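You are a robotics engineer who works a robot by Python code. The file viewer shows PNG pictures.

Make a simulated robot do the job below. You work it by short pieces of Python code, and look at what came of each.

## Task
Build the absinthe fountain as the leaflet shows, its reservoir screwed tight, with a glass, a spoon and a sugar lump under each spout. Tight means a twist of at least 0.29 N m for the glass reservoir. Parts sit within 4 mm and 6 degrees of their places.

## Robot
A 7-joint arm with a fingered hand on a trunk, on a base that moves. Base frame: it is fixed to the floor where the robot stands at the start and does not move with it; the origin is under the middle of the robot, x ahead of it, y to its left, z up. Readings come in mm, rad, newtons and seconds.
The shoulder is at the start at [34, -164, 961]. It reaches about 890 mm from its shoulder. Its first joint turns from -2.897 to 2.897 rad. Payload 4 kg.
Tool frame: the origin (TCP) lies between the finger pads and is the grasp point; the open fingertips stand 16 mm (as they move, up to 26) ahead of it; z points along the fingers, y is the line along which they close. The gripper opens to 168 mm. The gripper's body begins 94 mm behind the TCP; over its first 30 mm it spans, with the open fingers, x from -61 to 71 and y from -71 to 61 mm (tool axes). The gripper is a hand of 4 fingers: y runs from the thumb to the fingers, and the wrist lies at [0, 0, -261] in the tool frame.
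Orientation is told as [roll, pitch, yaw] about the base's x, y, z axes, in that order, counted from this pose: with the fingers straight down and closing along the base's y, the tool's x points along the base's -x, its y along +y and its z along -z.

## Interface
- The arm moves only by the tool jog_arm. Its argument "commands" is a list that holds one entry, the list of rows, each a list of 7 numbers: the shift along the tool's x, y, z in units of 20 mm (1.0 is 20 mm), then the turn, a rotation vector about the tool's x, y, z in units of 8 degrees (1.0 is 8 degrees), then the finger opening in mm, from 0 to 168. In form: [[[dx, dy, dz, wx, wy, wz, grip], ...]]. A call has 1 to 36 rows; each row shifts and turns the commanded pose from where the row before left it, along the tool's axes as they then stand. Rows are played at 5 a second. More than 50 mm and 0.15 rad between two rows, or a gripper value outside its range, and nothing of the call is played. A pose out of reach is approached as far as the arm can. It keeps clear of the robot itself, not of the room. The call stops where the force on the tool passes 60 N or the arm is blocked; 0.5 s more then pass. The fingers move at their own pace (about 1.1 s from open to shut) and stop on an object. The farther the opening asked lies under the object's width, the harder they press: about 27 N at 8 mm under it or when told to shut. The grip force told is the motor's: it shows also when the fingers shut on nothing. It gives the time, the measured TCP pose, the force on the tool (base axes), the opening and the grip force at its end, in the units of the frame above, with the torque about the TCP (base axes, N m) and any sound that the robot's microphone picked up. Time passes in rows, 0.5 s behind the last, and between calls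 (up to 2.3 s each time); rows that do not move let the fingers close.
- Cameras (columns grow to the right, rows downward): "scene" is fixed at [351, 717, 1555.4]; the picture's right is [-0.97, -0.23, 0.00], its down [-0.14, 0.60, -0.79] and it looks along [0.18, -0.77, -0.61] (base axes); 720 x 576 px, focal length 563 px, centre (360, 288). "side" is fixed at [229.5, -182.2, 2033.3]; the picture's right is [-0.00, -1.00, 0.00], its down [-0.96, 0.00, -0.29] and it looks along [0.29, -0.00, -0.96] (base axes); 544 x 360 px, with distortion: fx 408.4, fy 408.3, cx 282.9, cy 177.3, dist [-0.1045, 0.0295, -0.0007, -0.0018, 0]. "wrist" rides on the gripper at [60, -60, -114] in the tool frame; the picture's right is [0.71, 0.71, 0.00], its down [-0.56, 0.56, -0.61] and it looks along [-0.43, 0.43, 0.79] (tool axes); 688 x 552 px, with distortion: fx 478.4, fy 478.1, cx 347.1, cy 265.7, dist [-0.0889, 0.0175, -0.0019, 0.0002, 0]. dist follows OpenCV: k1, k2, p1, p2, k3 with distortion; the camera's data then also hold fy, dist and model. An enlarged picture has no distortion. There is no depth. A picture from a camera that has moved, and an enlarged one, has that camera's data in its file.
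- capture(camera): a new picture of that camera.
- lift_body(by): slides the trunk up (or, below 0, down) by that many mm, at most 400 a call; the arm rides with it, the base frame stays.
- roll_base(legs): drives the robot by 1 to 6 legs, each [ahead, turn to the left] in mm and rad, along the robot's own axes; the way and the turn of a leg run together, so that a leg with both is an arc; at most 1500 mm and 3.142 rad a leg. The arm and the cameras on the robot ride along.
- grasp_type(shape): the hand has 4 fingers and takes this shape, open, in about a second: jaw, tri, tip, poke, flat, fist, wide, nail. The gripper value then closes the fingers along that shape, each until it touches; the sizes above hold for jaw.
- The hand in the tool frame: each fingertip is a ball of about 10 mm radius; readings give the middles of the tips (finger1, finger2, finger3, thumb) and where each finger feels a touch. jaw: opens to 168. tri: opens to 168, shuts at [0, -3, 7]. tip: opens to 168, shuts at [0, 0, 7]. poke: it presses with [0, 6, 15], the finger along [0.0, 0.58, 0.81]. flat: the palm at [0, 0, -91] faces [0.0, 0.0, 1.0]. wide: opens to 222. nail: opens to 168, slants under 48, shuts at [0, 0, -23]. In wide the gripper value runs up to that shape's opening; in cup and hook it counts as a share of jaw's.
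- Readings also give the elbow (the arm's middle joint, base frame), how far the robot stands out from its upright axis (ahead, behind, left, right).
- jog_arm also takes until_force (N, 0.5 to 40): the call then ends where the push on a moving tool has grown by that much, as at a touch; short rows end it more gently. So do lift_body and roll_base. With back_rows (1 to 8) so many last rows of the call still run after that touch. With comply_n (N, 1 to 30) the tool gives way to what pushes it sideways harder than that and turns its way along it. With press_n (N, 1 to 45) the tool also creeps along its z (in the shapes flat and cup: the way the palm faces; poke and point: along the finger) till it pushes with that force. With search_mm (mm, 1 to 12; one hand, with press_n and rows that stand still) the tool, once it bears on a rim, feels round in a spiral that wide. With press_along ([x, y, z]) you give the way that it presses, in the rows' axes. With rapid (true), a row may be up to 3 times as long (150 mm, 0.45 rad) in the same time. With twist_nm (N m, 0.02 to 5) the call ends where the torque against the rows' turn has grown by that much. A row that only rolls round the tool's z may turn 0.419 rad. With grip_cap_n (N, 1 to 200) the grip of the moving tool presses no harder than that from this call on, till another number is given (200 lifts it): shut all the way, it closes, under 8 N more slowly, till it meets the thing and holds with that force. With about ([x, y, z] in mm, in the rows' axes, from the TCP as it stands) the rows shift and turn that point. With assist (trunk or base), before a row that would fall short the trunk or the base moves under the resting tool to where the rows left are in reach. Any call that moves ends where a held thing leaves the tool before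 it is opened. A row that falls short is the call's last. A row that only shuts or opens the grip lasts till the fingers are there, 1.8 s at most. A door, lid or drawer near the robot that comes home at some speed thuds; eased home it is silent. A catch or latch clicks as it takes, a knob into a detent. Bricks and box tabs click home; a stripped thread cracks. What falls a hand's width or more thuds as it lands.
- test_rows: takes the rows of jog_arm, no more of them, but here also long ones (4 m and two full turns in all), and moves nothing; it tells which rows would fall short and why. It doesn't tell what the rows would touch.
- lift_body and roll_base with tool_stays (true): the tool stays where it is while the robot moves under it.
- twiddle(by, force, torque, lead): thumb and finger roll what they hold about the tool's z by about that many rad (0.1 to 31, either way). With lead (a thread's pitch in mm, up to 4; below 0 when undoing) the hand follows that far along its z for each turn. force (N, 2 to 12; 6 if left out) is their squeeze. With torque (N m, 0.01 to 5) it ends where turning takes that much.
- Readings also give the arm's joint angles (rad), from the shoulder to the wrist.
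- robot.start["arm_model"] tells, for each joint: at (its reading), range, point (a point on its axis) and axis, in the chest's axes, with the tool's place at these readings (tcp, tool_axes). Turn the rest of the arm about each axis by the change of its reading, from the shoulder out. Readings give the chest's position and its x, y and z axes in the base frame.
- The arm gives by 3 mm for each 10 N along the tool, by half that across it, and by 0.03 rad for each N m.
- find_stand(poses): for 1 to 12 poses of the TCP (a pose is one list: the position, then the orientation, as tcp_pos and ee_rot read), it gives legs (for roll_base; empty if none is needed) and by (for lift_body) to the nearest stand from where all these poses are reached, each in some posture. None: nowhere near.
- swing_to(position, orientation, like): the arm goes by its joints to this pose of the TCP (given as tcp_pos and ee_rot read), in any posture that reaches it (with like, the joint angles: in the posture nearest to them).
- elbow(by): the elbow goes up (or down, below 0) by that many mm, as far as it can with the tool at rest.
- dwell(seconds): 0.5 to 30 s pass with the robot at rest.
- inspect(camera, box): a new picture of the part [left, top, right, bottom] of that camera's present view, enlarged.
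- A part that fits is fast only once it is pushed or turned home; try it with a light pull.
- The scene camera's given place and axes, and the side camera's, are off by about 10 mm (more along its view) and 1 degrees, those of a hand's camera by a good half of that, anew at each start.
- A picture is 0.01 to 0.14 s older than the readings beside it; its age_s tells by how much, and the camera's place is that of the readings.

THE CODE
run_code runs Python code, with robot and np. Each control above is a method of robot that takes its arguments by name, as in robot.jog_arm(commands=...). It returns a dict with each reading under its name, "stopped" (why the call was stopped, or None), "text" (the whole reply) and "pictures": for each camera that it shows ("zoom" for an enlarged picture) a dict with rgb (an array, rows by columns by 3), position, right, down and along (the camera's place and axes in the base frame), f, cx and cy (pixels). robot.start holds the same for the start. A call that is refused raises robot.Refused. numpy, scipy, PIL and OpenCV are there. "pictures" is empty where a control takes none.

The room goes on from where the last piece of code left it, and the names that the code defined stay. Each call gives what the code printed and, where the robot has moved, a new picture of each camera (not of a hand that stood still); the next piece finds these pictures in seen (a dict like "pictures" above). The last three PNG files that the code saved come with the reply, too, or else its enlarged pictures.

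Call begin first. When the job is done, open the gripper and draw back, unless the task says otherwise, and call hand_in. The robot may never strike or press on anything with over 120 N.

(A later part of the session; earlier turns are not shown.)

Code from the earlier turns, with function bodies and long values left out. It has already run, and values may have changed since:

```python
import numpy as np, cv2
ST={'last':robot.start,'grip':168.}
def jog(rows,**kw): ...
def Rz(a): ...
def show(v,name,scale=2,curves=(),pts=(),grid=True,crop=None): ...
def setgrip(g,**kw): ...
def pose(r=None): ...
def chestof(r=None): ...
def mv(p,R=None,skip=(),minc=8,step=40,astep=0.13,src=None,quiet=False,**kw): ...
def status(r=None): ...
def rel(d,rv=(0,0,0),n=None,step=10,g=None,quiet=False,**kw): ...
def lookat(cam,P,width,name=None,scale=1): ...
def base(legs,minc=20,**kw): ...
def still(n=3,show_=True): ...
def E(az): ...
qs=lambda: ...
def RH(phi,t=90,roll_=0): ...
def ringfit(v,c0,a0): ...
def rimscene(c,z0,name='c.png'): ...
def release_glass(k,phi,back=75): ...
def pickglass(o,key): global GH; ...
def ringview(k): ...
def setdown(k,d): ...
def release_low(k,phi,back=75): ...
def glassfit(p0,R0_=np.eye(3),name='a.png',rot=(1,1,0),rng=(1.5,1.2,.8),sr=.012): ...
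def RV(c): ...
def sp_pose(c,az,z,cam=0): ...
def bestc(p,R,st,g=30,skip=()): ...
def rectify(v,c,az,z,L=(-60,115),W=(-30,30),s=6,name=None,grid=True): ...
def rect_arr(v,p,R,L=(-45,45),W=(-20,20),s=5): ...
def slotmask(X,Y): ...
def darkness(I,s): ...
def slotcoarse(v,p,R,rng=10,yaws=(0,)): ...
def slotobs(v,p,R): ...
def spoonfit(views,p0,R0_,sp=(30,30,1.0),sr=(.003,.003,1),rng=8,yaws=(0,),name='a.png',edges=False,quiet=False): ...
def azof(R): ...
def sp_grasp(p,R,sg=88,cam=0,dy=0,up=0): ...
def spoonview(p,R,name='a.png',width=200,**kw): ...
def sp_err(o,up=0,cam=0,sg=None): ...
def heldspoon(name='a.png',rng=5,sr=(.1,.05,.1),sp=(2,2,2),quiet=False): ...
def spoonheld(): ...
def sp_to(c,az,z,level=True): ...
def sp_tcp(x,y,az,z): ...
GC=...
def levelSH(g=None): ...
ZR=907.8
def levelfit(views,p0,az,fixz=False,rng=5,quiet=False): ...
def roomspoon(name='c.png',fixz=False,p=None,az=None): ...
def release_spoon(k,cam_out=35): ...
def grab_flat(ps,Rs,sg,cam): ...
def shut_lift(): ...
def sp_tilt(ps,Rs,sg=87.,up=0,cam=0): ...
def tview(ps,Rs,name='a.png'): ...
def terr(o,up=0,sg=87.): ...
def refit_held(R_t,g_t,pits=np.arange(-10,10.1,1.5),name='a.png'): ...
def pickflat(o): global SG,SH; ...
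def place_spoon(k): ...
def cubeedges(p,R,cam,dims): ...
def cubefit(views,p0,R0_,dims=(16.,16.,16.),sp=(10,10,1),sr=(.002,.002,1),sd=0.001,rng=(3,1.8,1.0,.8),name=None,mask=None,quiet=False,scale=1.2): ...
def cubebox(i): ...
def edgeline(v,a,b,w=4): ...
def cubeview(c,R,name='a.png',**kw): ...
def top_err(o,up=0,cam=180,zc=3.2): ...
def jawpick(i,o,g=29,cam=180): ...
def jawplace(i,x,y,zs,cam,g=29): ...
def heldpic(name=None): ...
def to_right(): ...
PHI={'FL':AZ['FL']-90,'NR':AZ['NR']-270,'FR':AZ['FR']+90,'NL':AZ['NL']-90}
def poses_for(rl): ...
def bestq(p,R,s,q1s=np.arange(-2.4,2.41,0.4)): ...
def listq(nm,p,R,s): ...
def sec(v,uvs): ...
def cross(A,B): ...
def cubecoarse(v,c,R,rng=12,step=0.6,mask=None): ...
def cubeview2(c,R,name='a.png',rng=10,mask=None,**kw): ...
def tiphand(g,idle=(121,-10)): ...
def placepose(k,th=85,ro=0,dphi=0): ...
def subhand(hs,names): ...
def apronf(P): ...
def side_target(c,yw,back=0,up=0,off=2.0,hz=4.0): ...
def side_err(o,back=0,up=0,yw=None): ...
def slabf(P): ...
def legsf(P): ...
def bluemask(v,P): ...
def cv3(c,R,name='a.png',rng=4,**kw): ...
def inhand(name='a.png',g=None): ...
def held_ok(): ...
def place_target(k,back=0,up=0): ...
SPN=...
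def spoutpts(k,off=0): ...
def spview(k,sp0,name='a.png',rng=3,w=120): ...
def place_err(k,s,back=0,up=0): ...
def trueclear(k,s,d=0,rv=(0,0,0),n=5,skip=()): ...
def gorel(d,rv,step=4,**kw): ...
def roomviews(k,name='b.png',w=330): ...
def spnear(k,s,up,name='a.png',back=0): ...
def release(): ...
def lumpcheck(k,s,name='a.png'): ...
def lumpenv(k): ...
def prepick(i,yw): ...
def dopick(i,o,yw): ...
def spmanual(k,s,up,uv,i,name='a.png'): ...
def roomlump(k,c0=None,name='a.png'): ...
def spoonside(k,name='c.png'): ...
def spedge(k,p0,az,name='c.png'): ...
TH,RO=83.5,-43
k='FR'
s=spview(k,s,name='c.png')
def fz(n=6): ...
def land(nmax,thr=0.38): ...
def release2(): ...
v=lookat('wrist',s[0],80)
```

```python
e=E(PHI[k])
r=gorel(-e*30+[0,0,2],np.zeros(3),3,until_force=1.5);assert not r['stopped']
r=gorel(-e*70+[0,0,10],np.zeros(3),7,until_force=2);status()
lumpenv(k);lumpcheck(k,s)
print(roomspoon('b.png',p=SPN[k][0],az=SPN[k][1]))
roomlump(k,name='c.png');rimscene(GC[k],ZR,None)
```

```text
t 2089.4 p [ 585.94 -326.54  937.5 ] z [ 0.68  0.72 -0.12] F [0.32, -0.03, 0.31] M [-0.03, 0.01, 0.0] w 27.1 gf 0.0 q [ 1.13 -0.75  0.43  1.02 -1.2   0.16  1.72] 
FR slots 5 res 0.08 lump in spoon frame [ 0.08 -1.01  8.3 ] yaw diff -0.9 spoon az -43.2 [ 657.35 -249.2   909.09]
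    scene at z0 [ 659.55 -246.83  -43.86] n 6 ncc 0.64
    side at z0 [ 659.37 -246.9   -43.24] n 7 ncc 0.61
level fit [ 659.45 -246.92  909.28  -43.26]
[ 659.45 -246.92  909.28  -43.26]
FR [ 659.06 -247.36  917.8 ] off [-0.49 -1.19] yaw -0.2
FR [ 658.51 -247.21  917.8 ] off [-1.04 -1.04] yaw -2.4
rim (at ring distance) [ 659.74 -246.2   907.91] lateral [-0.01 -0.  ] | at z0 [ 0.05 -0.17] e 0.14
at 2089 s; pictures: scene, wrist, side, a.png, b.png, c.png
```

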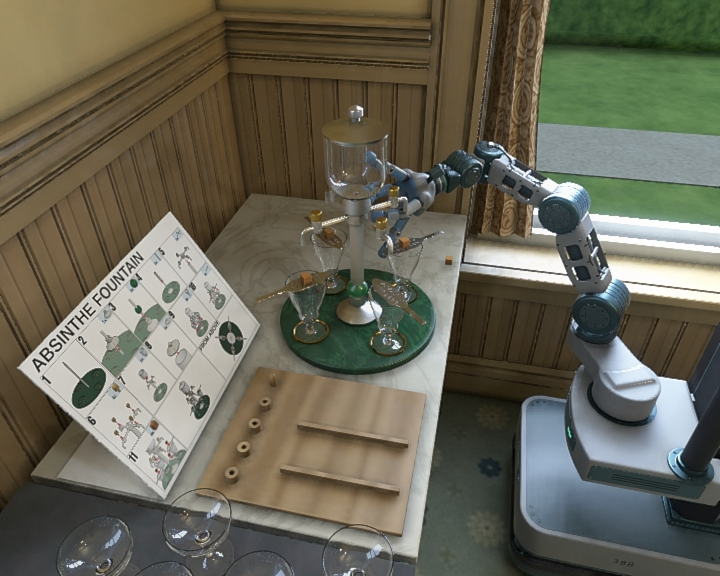

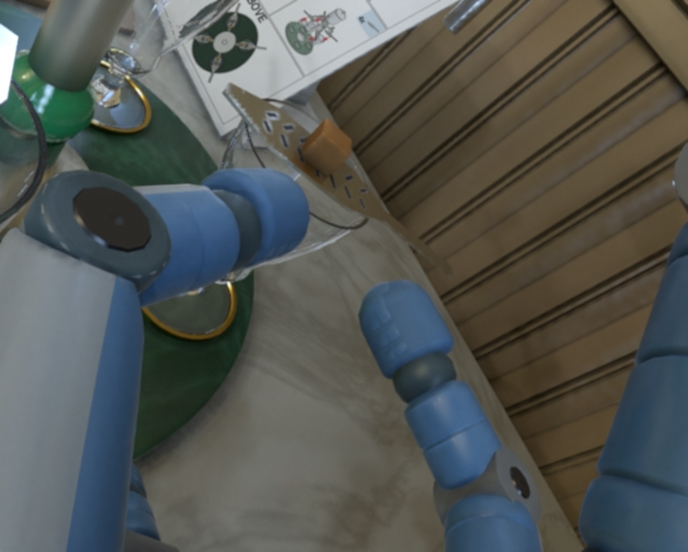

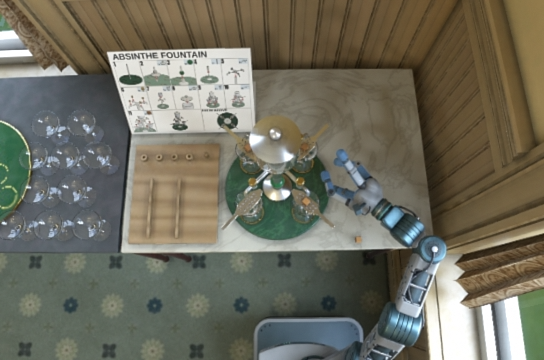

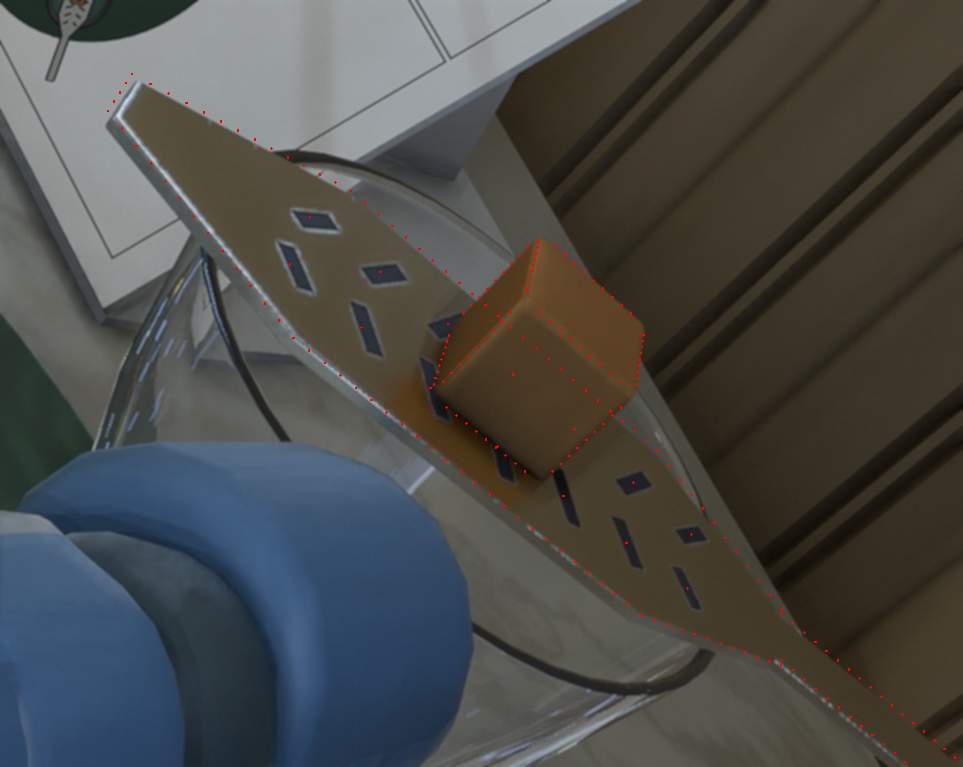

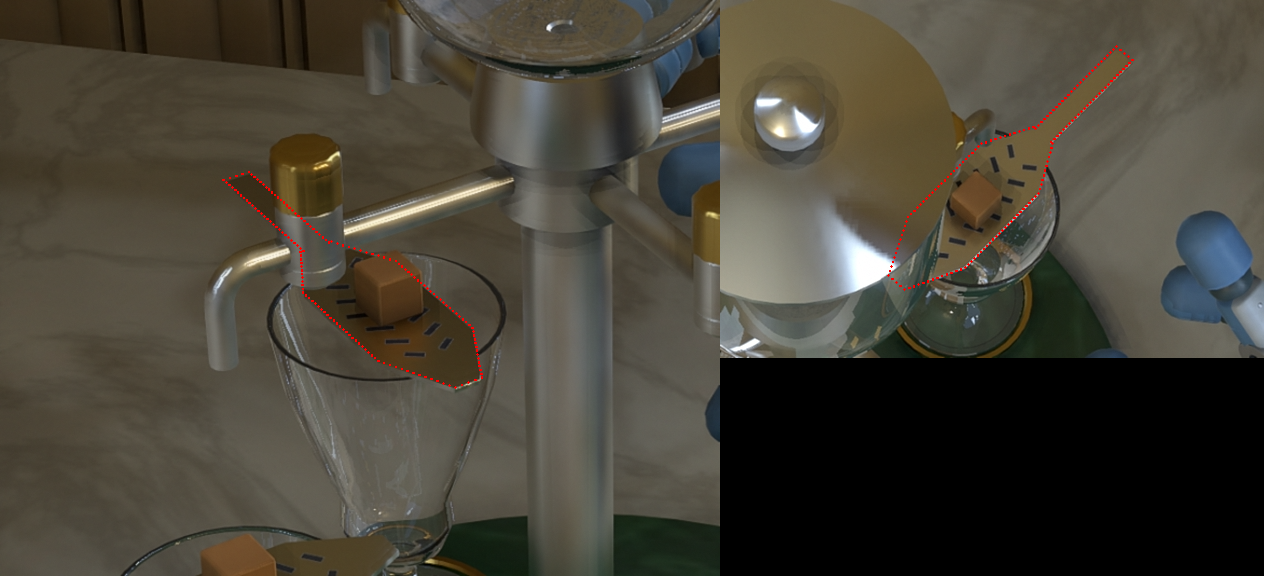

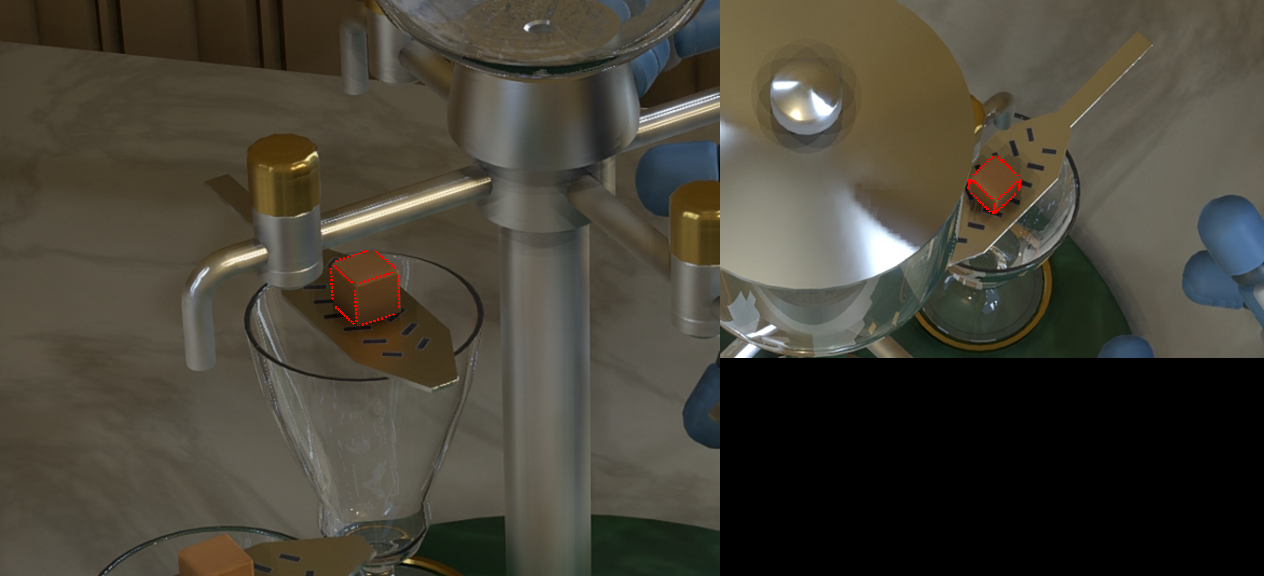

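```python
mv([558,-354,948],step=15,minc=15,quiet=True)
mv([545,-440,955],RH(22,TH,RO),step=25,astep=0.1,minc=20,quiet=True)
TH,RO=83.5,-47.5
mv([535,-470,958],RH(2,TH,RO),step=25,astep=0.1,minc=20,quiet=True)
r=base([[-180,0]]);still(1,False);assert not r['stopped']
mv([340,-440,900],step=20,minc=15,quiet=True)
mv([345,-422,820],step=20,minc=15)
YW=2.0
o=prepick(0,YW)
```

```text
baseclear ([(65.2, 'cube0', 'f3t'), (65.3, 'table', 'f3t'), (87.1, 'spNR', 'thp')], array([-279.98, -296.81,  678.2 ]), np.float64(0.4752097992008768))
base [-278.8, -300.0, 0.009] None [656.0, 264.0, 267.0, 267.0]
t 2098.4 p [ 345.54 -422.58  821.2 ] z [ 0.99  0.04 -0.11] F [-0.5, -0.2, 0.4] M [0.03, -0.01, 0.01] w 27.0 gf 0.2 q [ 1.15 -1.23 -0.28  2.3   0.05 -0.34  1.55] 
   clr [(54.3, 'cube0', 'tht', 1.0), (55.1, 'table', 'tht', 1.0)]
t 2099.5 p [ 354.54 -422.27  777.2 ] z [ 0.99  0.04 -0.11] F [0.0, 0.1, -0.1] M [0.0, -0.01, 0.04] w 27.0 gf 0.1 q [ 1.13 -1.2  -0.18  2.38  0.05 -0.51  1.56] 
   clr [(16.9, 'table', 'tht', 1.0), (31.4, 'cube0', 'f2t', 1.0)]
cube [ 409.57 -419.44  768.42] yaw 3.0 tilt [-0.15 -0.15] dims [16.6 16.6 16.6] e 0.08 n 67
[29.45  0.36 -1.74] [-0.68  0.71 -0.96]
cube [ 409.37 -420.49  767.08] yaw 2.7 tilt [-0.04 -0.17] dims [16.6 16.6 16.6] e 0.06 n 54
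(array([-0.31,  0.24, -0.33]), array([-0.,  0., -0.]))
at 2102 s; pictures: scene, wrist, side, a.png
```

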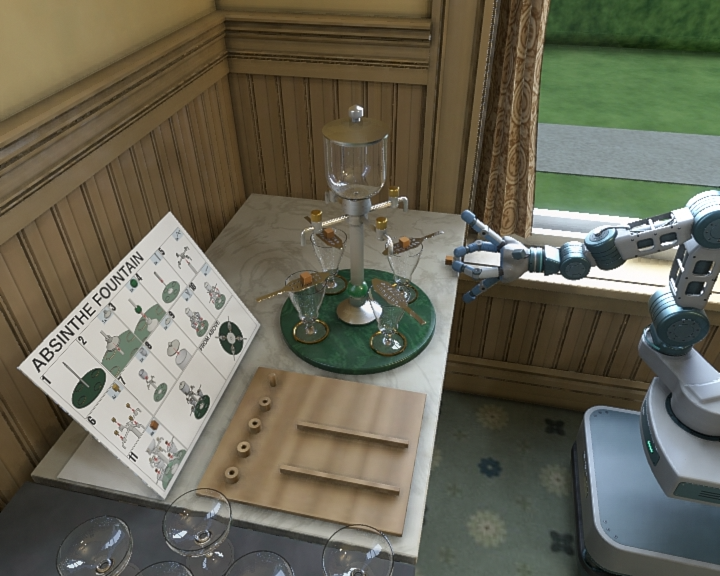

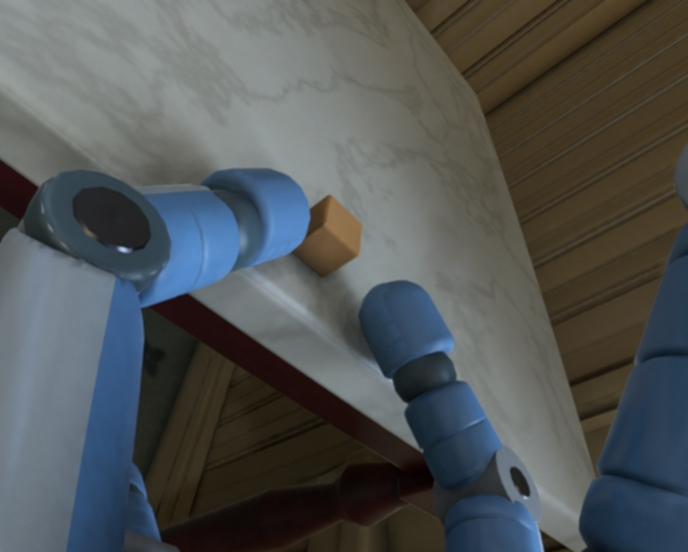

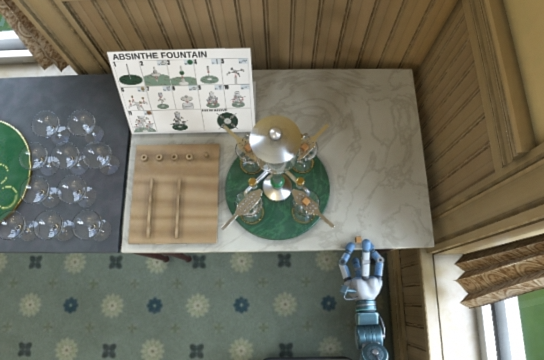

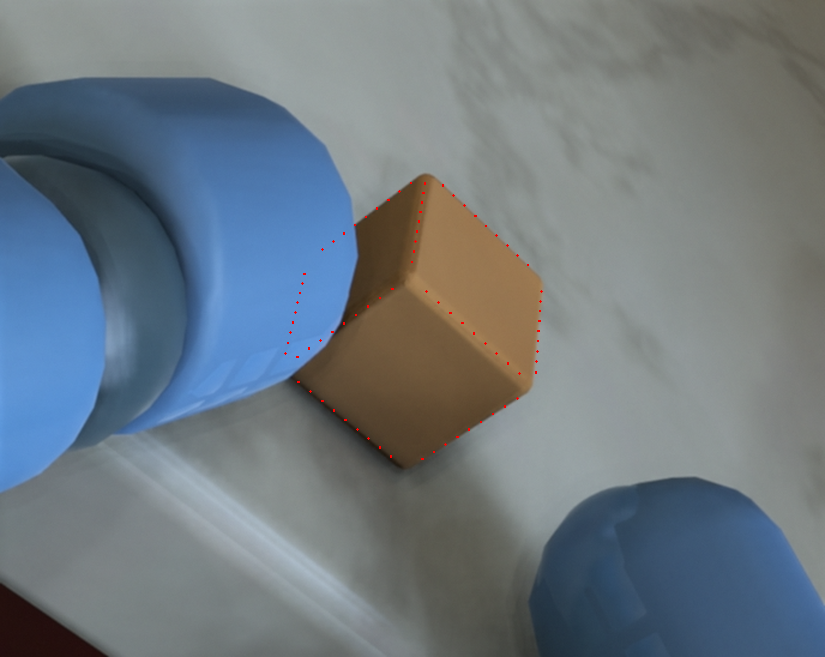

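```python
dopick(0,o,YW)
```

```text
[16.98  0.84 -1.53] [-0.25  0.95 -1.64]
t 2104.8 p [ 400.24 -420.72  774.  ] z [ 0.99  0.04 -0.11] F [-0.11, 0.24, -0.14] M [0.02, -0.01, 0.04] w 27.0 gf 0.1 q [ 1.07 -1.11 -0.04  2.23  0.01 -0.51  1.54] 
cube [ 408.4  -420.46  768.73] yaw 2.9 tilt [-0.11 -0.26] dims [16.6 16.6 16.6] e 0.10 n 72
in tool [-4.65 -0.42 10.28]
t 2107.3 p [ 400.24 -420.72  773.9 ] z [ 0.99  0.04 -0.11] F [-0.01, 0.13, 0.07] M [0.04, -0.02, 0.04] w 13.1 gf 1.2 q [ 1.07 -1.11 -0.04  2.23  0.01 -0.51  1.54] 
    touch : [None, [0.3, 8.4, 7.1], None, [0.2, -8.0, 7.7]]
[[122.7, 0.0, -10.0], [0.7, 16.5, 6.5], [-121.0, 0.8, -9.7], [0.5, -17.2, 7.0]]
lump in tool [-5.29  1.3  11.15] rot vs ref (deg) [ 1.43  3.25 -0.39] world tilt [-3.3  -0.21] yaw-phi 2.4
lump in tool [-5.15  0.97 10.81] rot vs ref (deg) [ 2.05  2.97 -0.22] world tilt [-2.92 -0.41] yaw-phi 3.0
at 2109 s; pictures: scene, wrist, side, b.png, a.png
```

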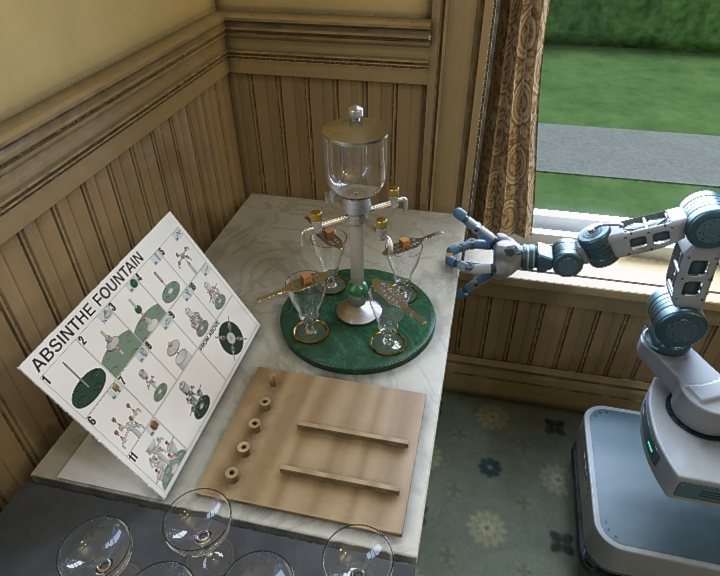

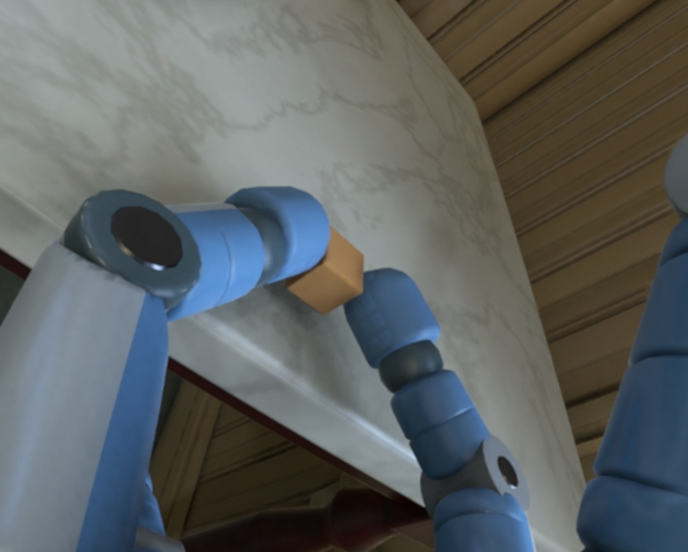

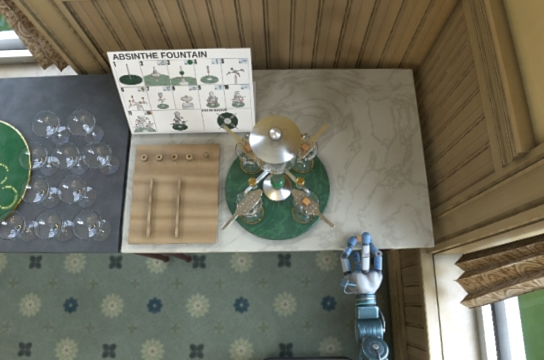

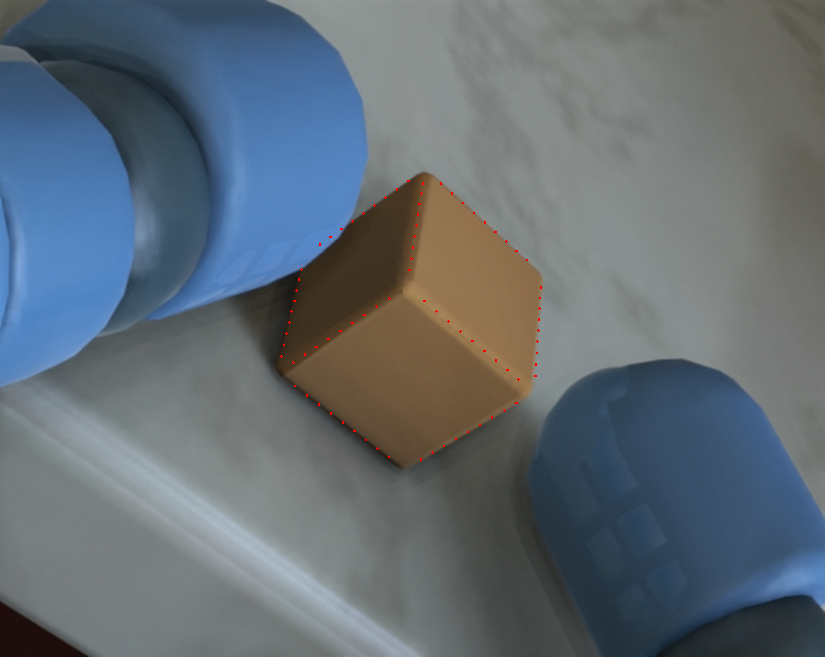

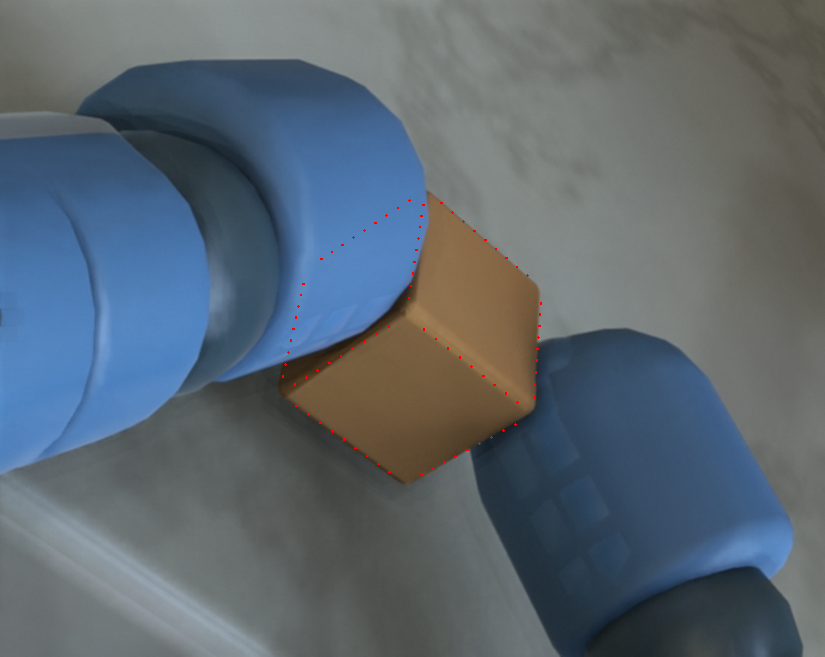

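```python
ST['LH']=(np.array([-4.5,0.2,9.9]),ST['LH'][1])
r=gorel(np.array([-45,-1,4.]),np.zeros(3),8);held_ok()
mv([352,-422,860],step=15,minc=10,quiet=True);held_ok()
mv([335,-410,955],step=20,minc=15,quiet=True);held_ok()
k='NL'
mv([325,-320,955],RH(20,TH,RO),step=20,astep=0.08,minc=25,quiet=True);held_ok()
mv([335,-250,950],RH(40,TH,RO),step=20,astep=0.08,minc=25);held_ok()
p,R=place_target(k,150,22)
mv(p,R,step=20,astep=0.08,minc=20);held_ok();still(2,False)
s=spview(k,(SPN[k][0]-[0,0,2],Rz(SPN[k][1])),rng=8,w=130);print(s[2],pose()[0])
for b,u in ((110,15),(60,6),(40,5),(25,5),(12,5),(0,4),(0,0)):
    d,rv=place_err(k,s,b,u);print(b,u,trueclear(k,s,d,rv,n=6))
listq('fin',*place_target(k,0,0),chestof())
```

```text
t 2117.2 p [ 334.66 -248.49  949.4 ] z [ 0.76  0.64 -0.12] F [-0.2, -0.2, -0.7] M [-0.01, -0.02, 0.0] w 13.2 gf 1.5 q [ 1.16 -1.07 -0.06  1.62 -0.78  0.12  1.53] 
    touch : [None, [-0.1, 8.8, 6.5], None, [0.0, -8.5, 7.4]]
   clr [(81.1, 'spNR', 'f2t', 0.33), (81.8, 'table', 'f3t', 1.0)]
t 2118.4 p [ 385.52 -202.94  945.1 ] z [ 0.69  0.72 -0.11] F [0.1, 0.3, -0.6] M [0.0, 0.01, 0.02] w 13.2 gf 0.8 q [ 1.02 -0.98  0.14  1.42 -0.83  0.12  1.54] 
    touch : [None, [-1.6, 9.5, 7.1], None, [0.6, -8.0, 7.1]]
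   clr [(54.9, 'table', 'f3t', 1.0), (55.6, 'plate', 'f3t', 1.0)]
spoon [493.53 -87.43 907.12] az 137.30 pitch 2.3 roll 1.5 mrad ncc 0.70 n [14] e 0.031
[ 383.09 -203.98  944.41] [ 385.22 -202.84  945.  ]
110 15 [(32.7, 'plate', 'f3t'), (40.6, 'gNR', 'f2p'), (43.5, 'spNR', 'f2p'), (47.4, 'table', 'f3t'), (56.0, 'lumpNR', 'f2p'), (68.6, 'gNL', 'tht')]
60 6 [(21.3, 'gNL', 'tht'), (22.4, 'plate', 'f3t'), (23.7, 'gNR', 'f2p'), (37.9, 'spNL', 'tht'), (38.4, 'spNR', 'f2p'), (38.4, 'table', 'f3t')]
40 5 [(9.6, 'gNL', 'tht'), (19.7, 'spNL', 'tht'), (21.4, 'plate', 'f3t'), (25.6, 'gNR', 'f2p'), (36.4, 'manifold', 'f1t'), (37.4, 'table', 'f3t')]
25 5 [(8.4, 'gNL', 'tht'), (9.3, 'spNL', 'tht'), (21.4, 'plate', 'f3t'), (25.6, 'manifold', 'f1t'), (27.0, 'vkey1', 'f1t'), (27.9, 'gNR', 'palm')]
12 5 [(6.8, 'spNL', 'tht'), (8.4, 'gNL', 'tht'), (18.6, 'manifold', 'f1t'), (20.1, 'vkey1', 'f1t'), (21.4, 'plate', 'f3t'), (25.1, 'gNR', 'palm')]
0 4 [(5.4, 'spNL', 'tht'), (7.4, 'gNL', 'tht'), (12.6, 'manifold', 'f1t'), (16.8, 'vkey1', 'f1t'), (20.4, 'plate', 'f3t'), (23.8, 'gNR', 'palm')]
0 0 [(1.4, 'spNL', 'tht'), (3.4, 'gNL', 'tht'), (9.5, 'manifold', 'f1t'), (16.4, 'plate', 'f3t'), (16.8, 'vkey1', 'f1t'), (22.2, 'gNR', 'palm')]
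fin -0.6:0.27(q5) -0.3:0.39(q5) -0.0:0.54(q5) 0.3:0.69(q5) 0.6:0.82(q5) 0.9:0.76(q4)
at 2119 s; pictures: scene, wrist, side, a.png
```

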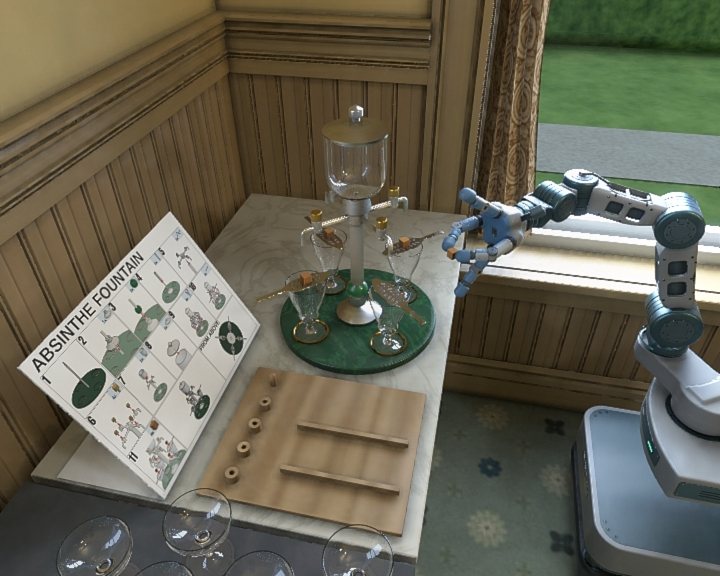

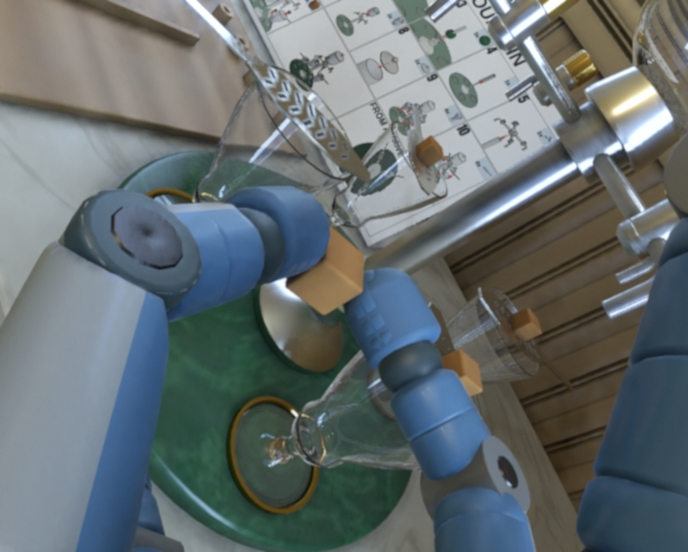

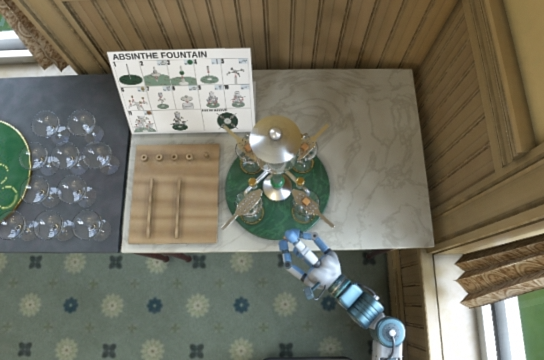

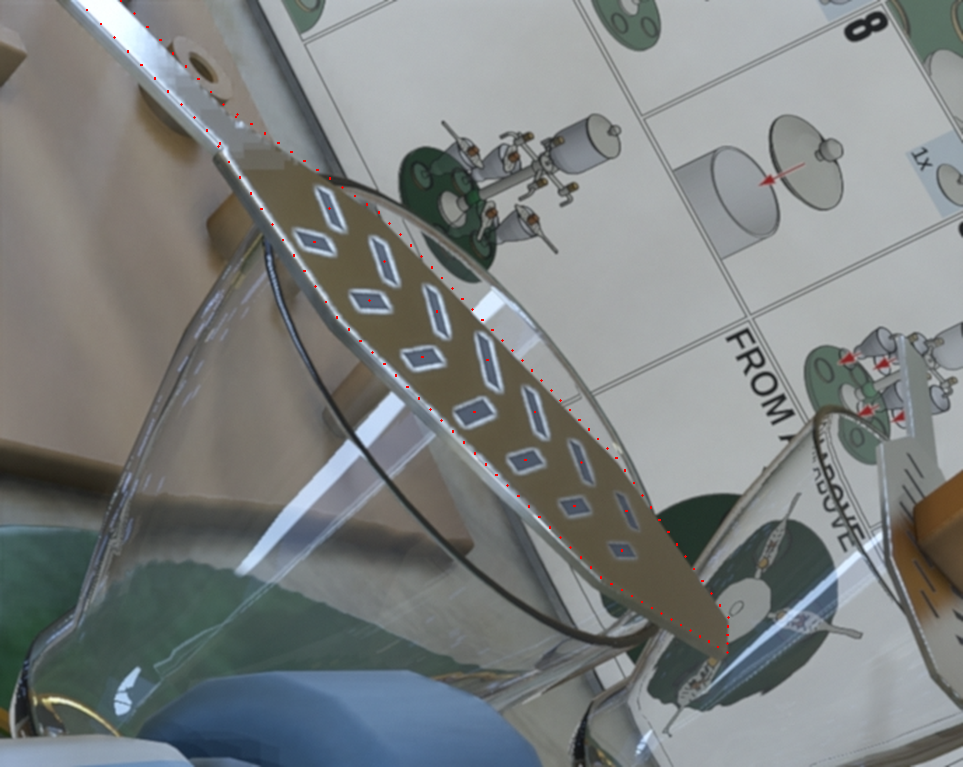

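```python
d,rv=place_err(k,s,60,6.5)
r=gorel(d,rv,5,until_force=2);held_ok();assert not r['stopped']
s=spview(k,s,name='c.png');d,rv=place_err(k,s,60,6.5);print(d,rv*1000,trueclear(k,s));assert np.linalg.norm(d)<3
d,rv=place_err(k,s,25,5.5)
r=gorel(d,rv,3,until_force=1.5);held_ok();assert not r['stopped']
d1,_=place_err(k,s,25,5.5);d2,_=place_err(k,s,0,4.2)
r=gorel(d2-d1,np.zeros(3),2,until_force=1.2);held_ok();status()
roomviews(k,w=420)
s2=spmanual(k,s,4.2,None,5)
```

```text
spoon [492.76 -87.15 908.75] az 137.32 pitch 3.7 roll 1.1 mrad ncc 0.70 n [12] e 0.032
[-0.79 -0.67  0.42] [-0.91 -5.31 -1.96] [(20.6, 'gNL', 'tht'), (22.5, 'plate', 'f3t'), (23.6, 'gNR', 'f2p'), (37.1, 'spNL', 'tht'), (38.2, 'spNR', 'f2p')]
t 2130.5 p [488.51 -93.44 925.9 ] z [ 0.68  0.72 -0.11] F [-0.22, 0.14, 0.03] M [-0.01, -0.03, 0.0] w 13.2 gf 1.2 q [ 0.68 -0.85  0.45  1.05 -0.64  0.17  1.57] 
    touch : [None, [0.4, 9.2, 7.6], None, [0.6, -8.1, 7.4]]
at 2131 s; pictures: scene, wrist, side, c.png, b.png, a.png
```

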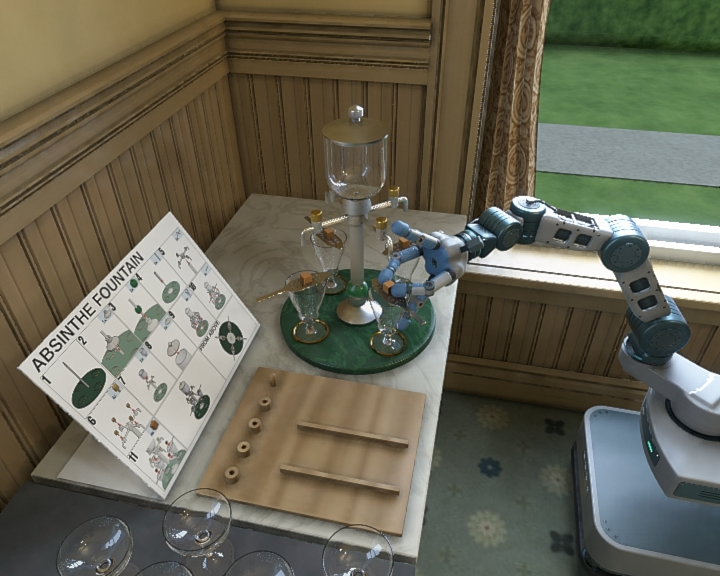

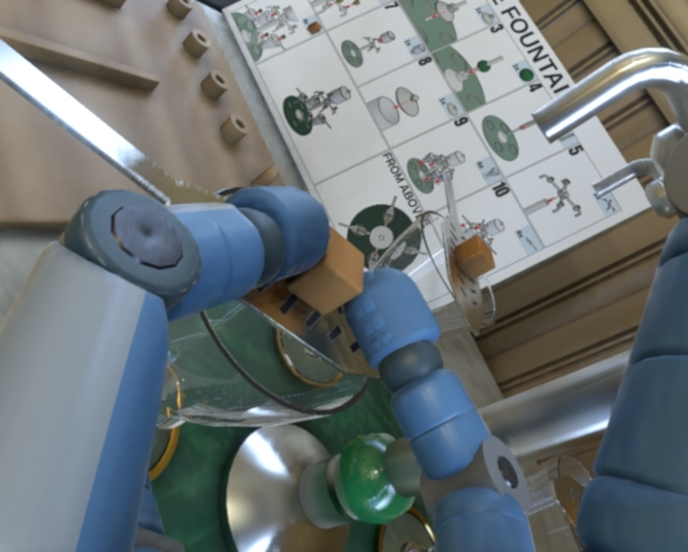

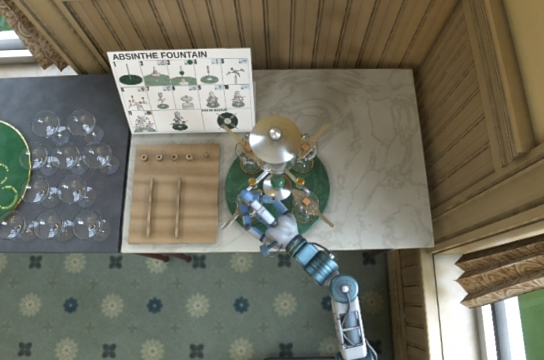

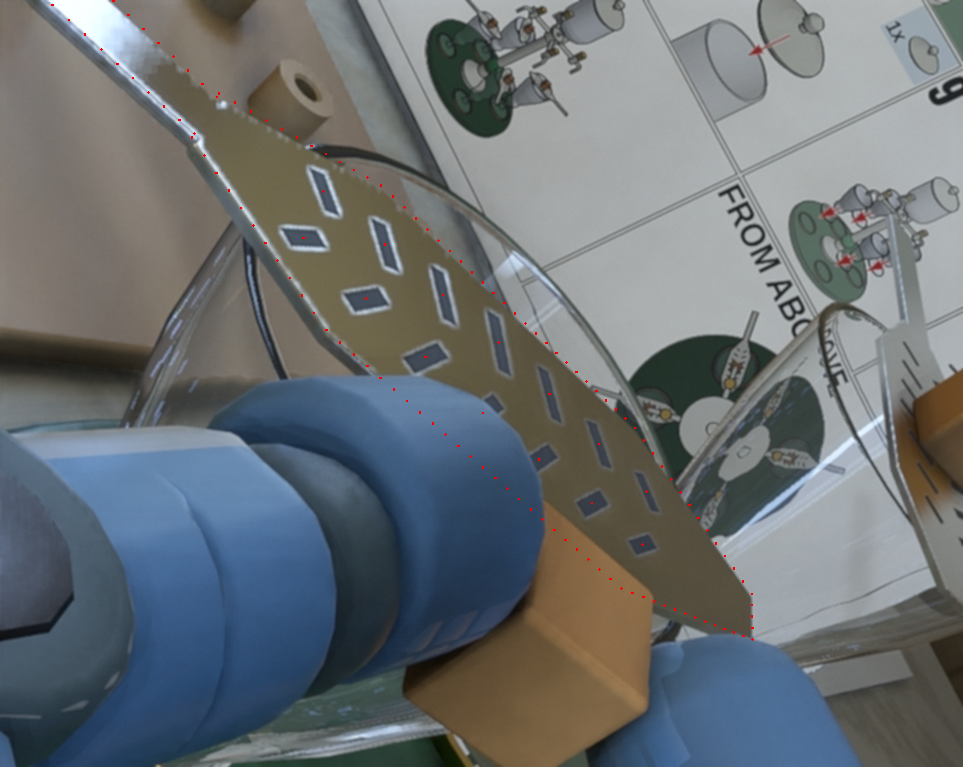

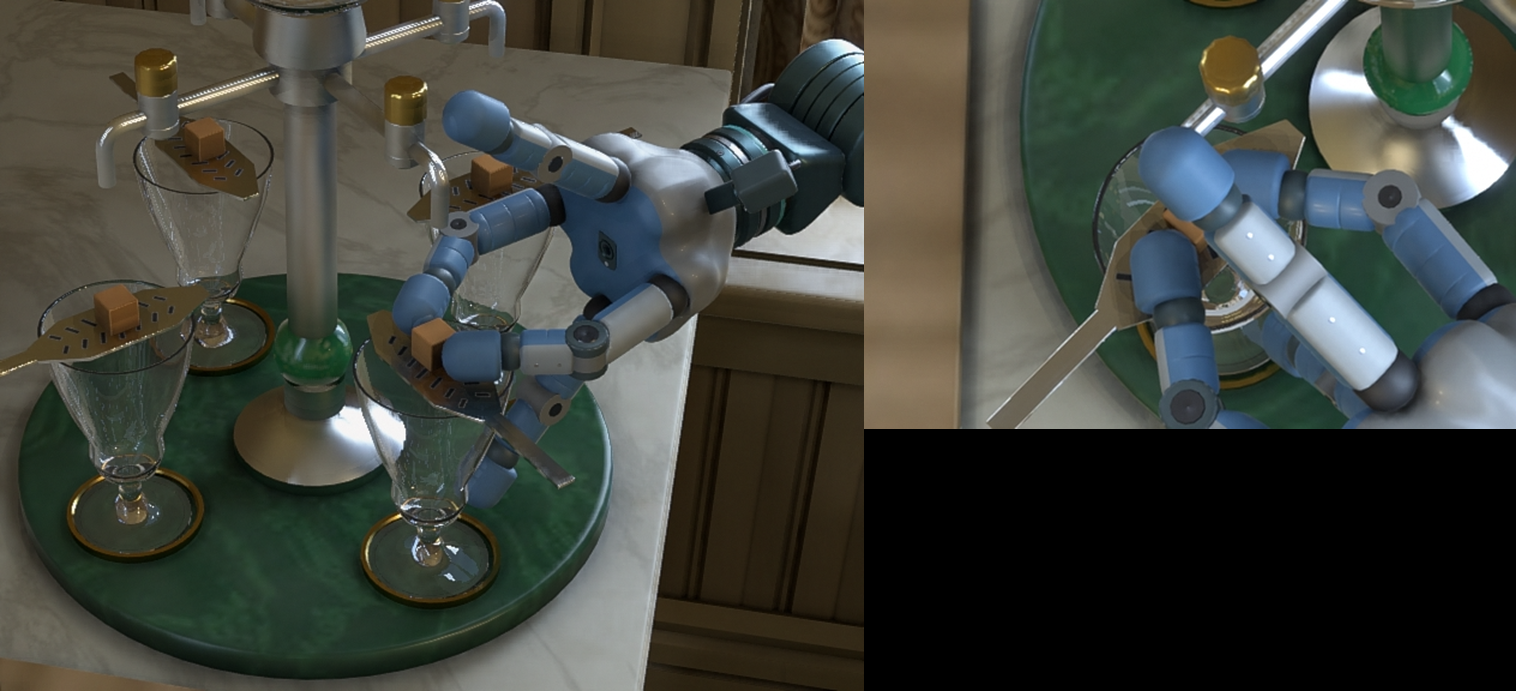

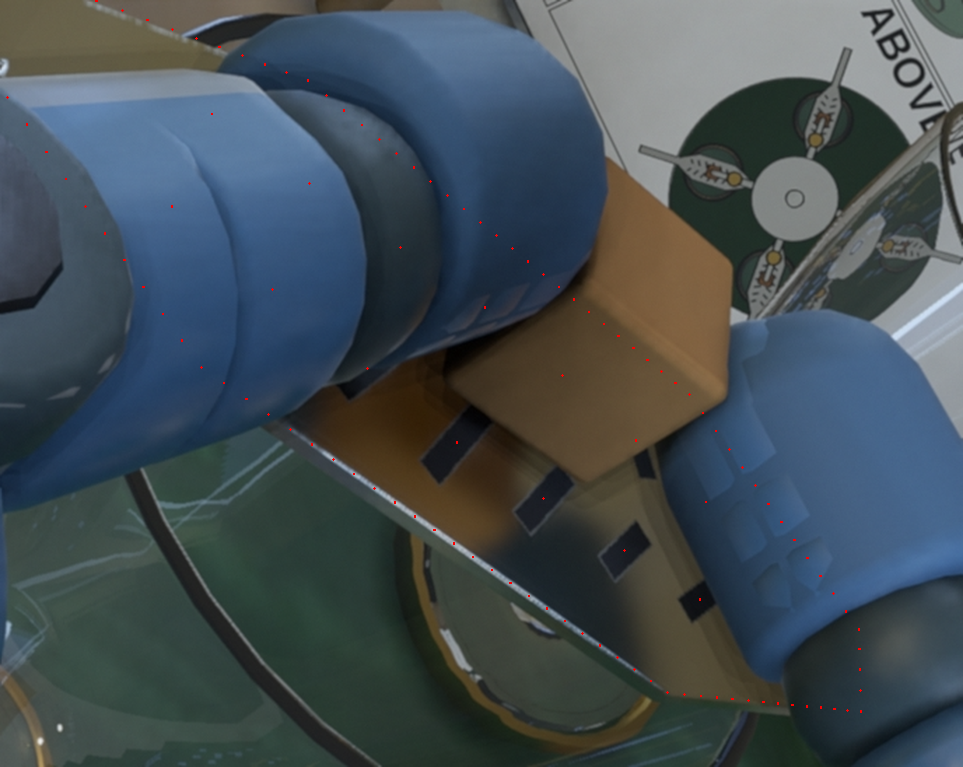

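```python
rel([0,0,-3.0],step=0.5,quiet=True,until_force=1.0)
ok=land(6);print(ok);held_ok()
s2=spmanual(k,s,0,None,5)
h=inhand(None);print(ST['LH0'][0])
```

```text
0 [-0.09  0.12 -0.01]
1 [0.09 0.19 0.2 ]
2 [-0.09 -0.14  0.33]
3 [ 0.06 -0.07  0.39]
   again [0.11 0.04 0.4 ]
True
lump in tool [-4.63  0.8  10.46] rot vs ref (deg) [-0.48  2.72 -1.14] world tilt [-2.84 -1.4 ] yaw-phi 0.6
[-5.15  0.97 10.81]
at 2143 s; pictures: scene, wrist, side, a.png
```

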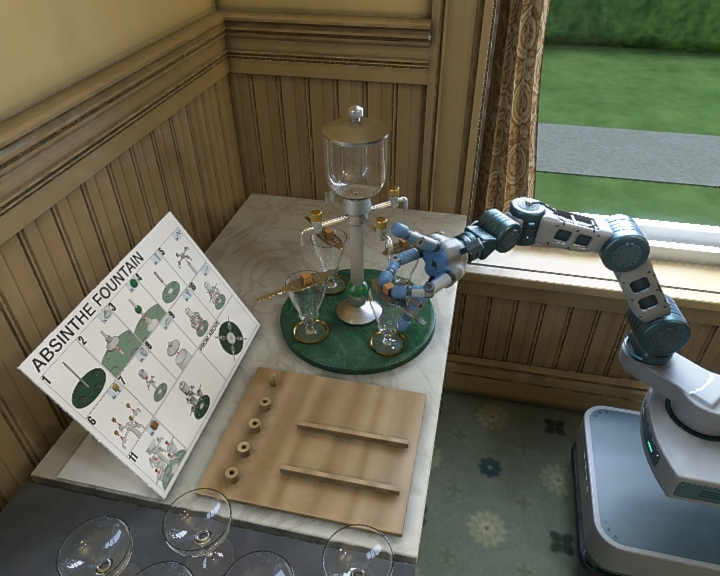

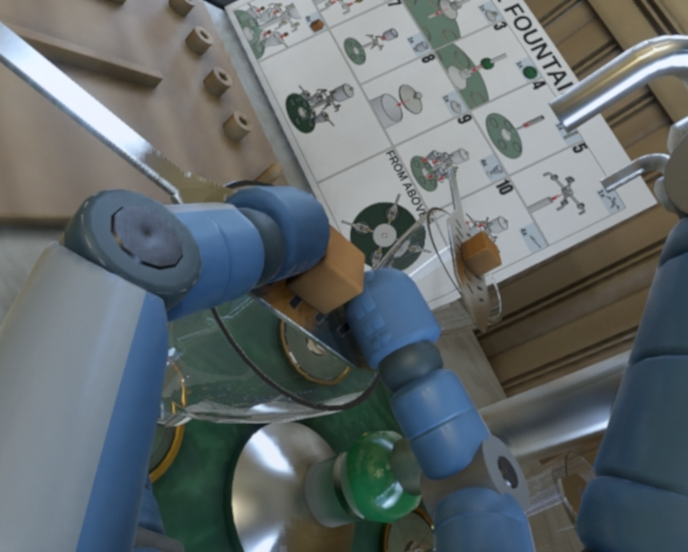

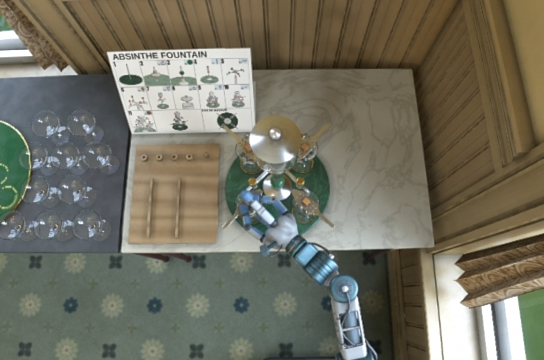

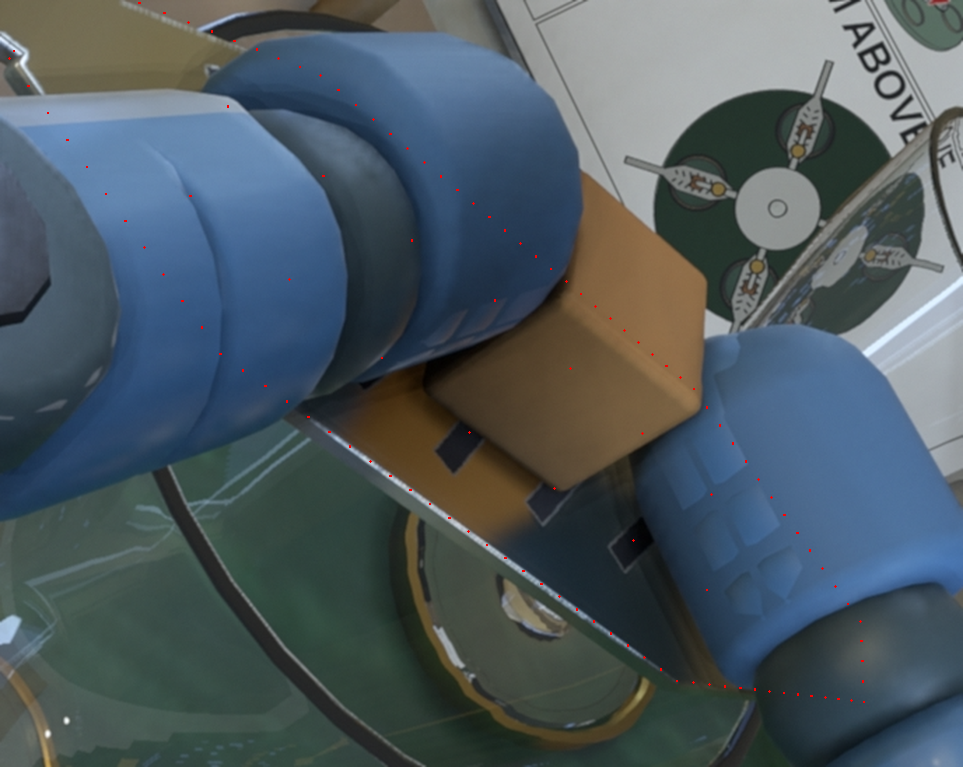

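```python
release2()
e=E(PHI[k])
r=gorel(-e*30+[0,0,2],np.zeros(3),3,until_force=1.5);assert not r['stopped']
r=gorel(-e*70+[0,0,10],np.zeros(3),7,until_force=2);status()
lumpenv(k);lumpcheck(k,s)
print(roomspoon('b.png',p=SPN[k][0],az=SPN[k][1]))
roomlump(k,name='c.png');rimscene(GC[k],ZR,None)
```

```text
t 2144.8 p [490.11 -92.93 922.  ] z [ 0.68  0.72 -0.11] F [0.04, 0.14, 0.22] M [-0.01, 0.01, -0.02] w 21.2 gf 0.0 q [ 0.69 -0.86  0.45  1.07 -0.64  0.15  1.56] 
t 2146.9 p [488.11 -93.84 925.  ] z [ 0.68  0.72 -0.11] F [0.0, 0.37, 0.04] M [0.0, -0.03, 0.01] w 25.4 gf 0.1 q [ 0.69 -0.86  0.44  1.06 -0.64  0.16  1.56] 
t 2153.9 p [ 419.58 -165.1   936.9 ] z [ 0.68  0.72 -0.11] F [0.34, 0.22, -0.35] M [0.0, 0.0, 0.01] w 25.4 gf 0.0 q [ 0.91 -0.96  0.23  1.32 -0.76  0.12  1.54] 
NL slots 1 res 0.00 lump in spoon frame [-0.85 -0.7   8.3 ] yaw diff 0.5 spoon az 137.3 [493.   -86.66 907.77]
    scene at z0 [494.3  -86.63 136.95] n 9 ncc 0.49
    side at z0 [494.07 -86.44 136.98] n 10 ncc 0.72
level fit [494.15 -86.45 909.61 136.95]
[494.15 -86.45 909.61 136.95]
NL [495.07 -87.07 917.8 ] off [0.56 0.06] yaw 3.5
NL [495.08 -86.82 917.8 ] off [0.58 0.31] yaw 0.2
rim (at ring distance) [495.3  -87.   907.83] lateral [-0. -0.] | at z0 [ 0.01 -0.04] e 0.13
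at 2154 s; pictures: scene, wrist, side, a.png, b.png, c.png
```

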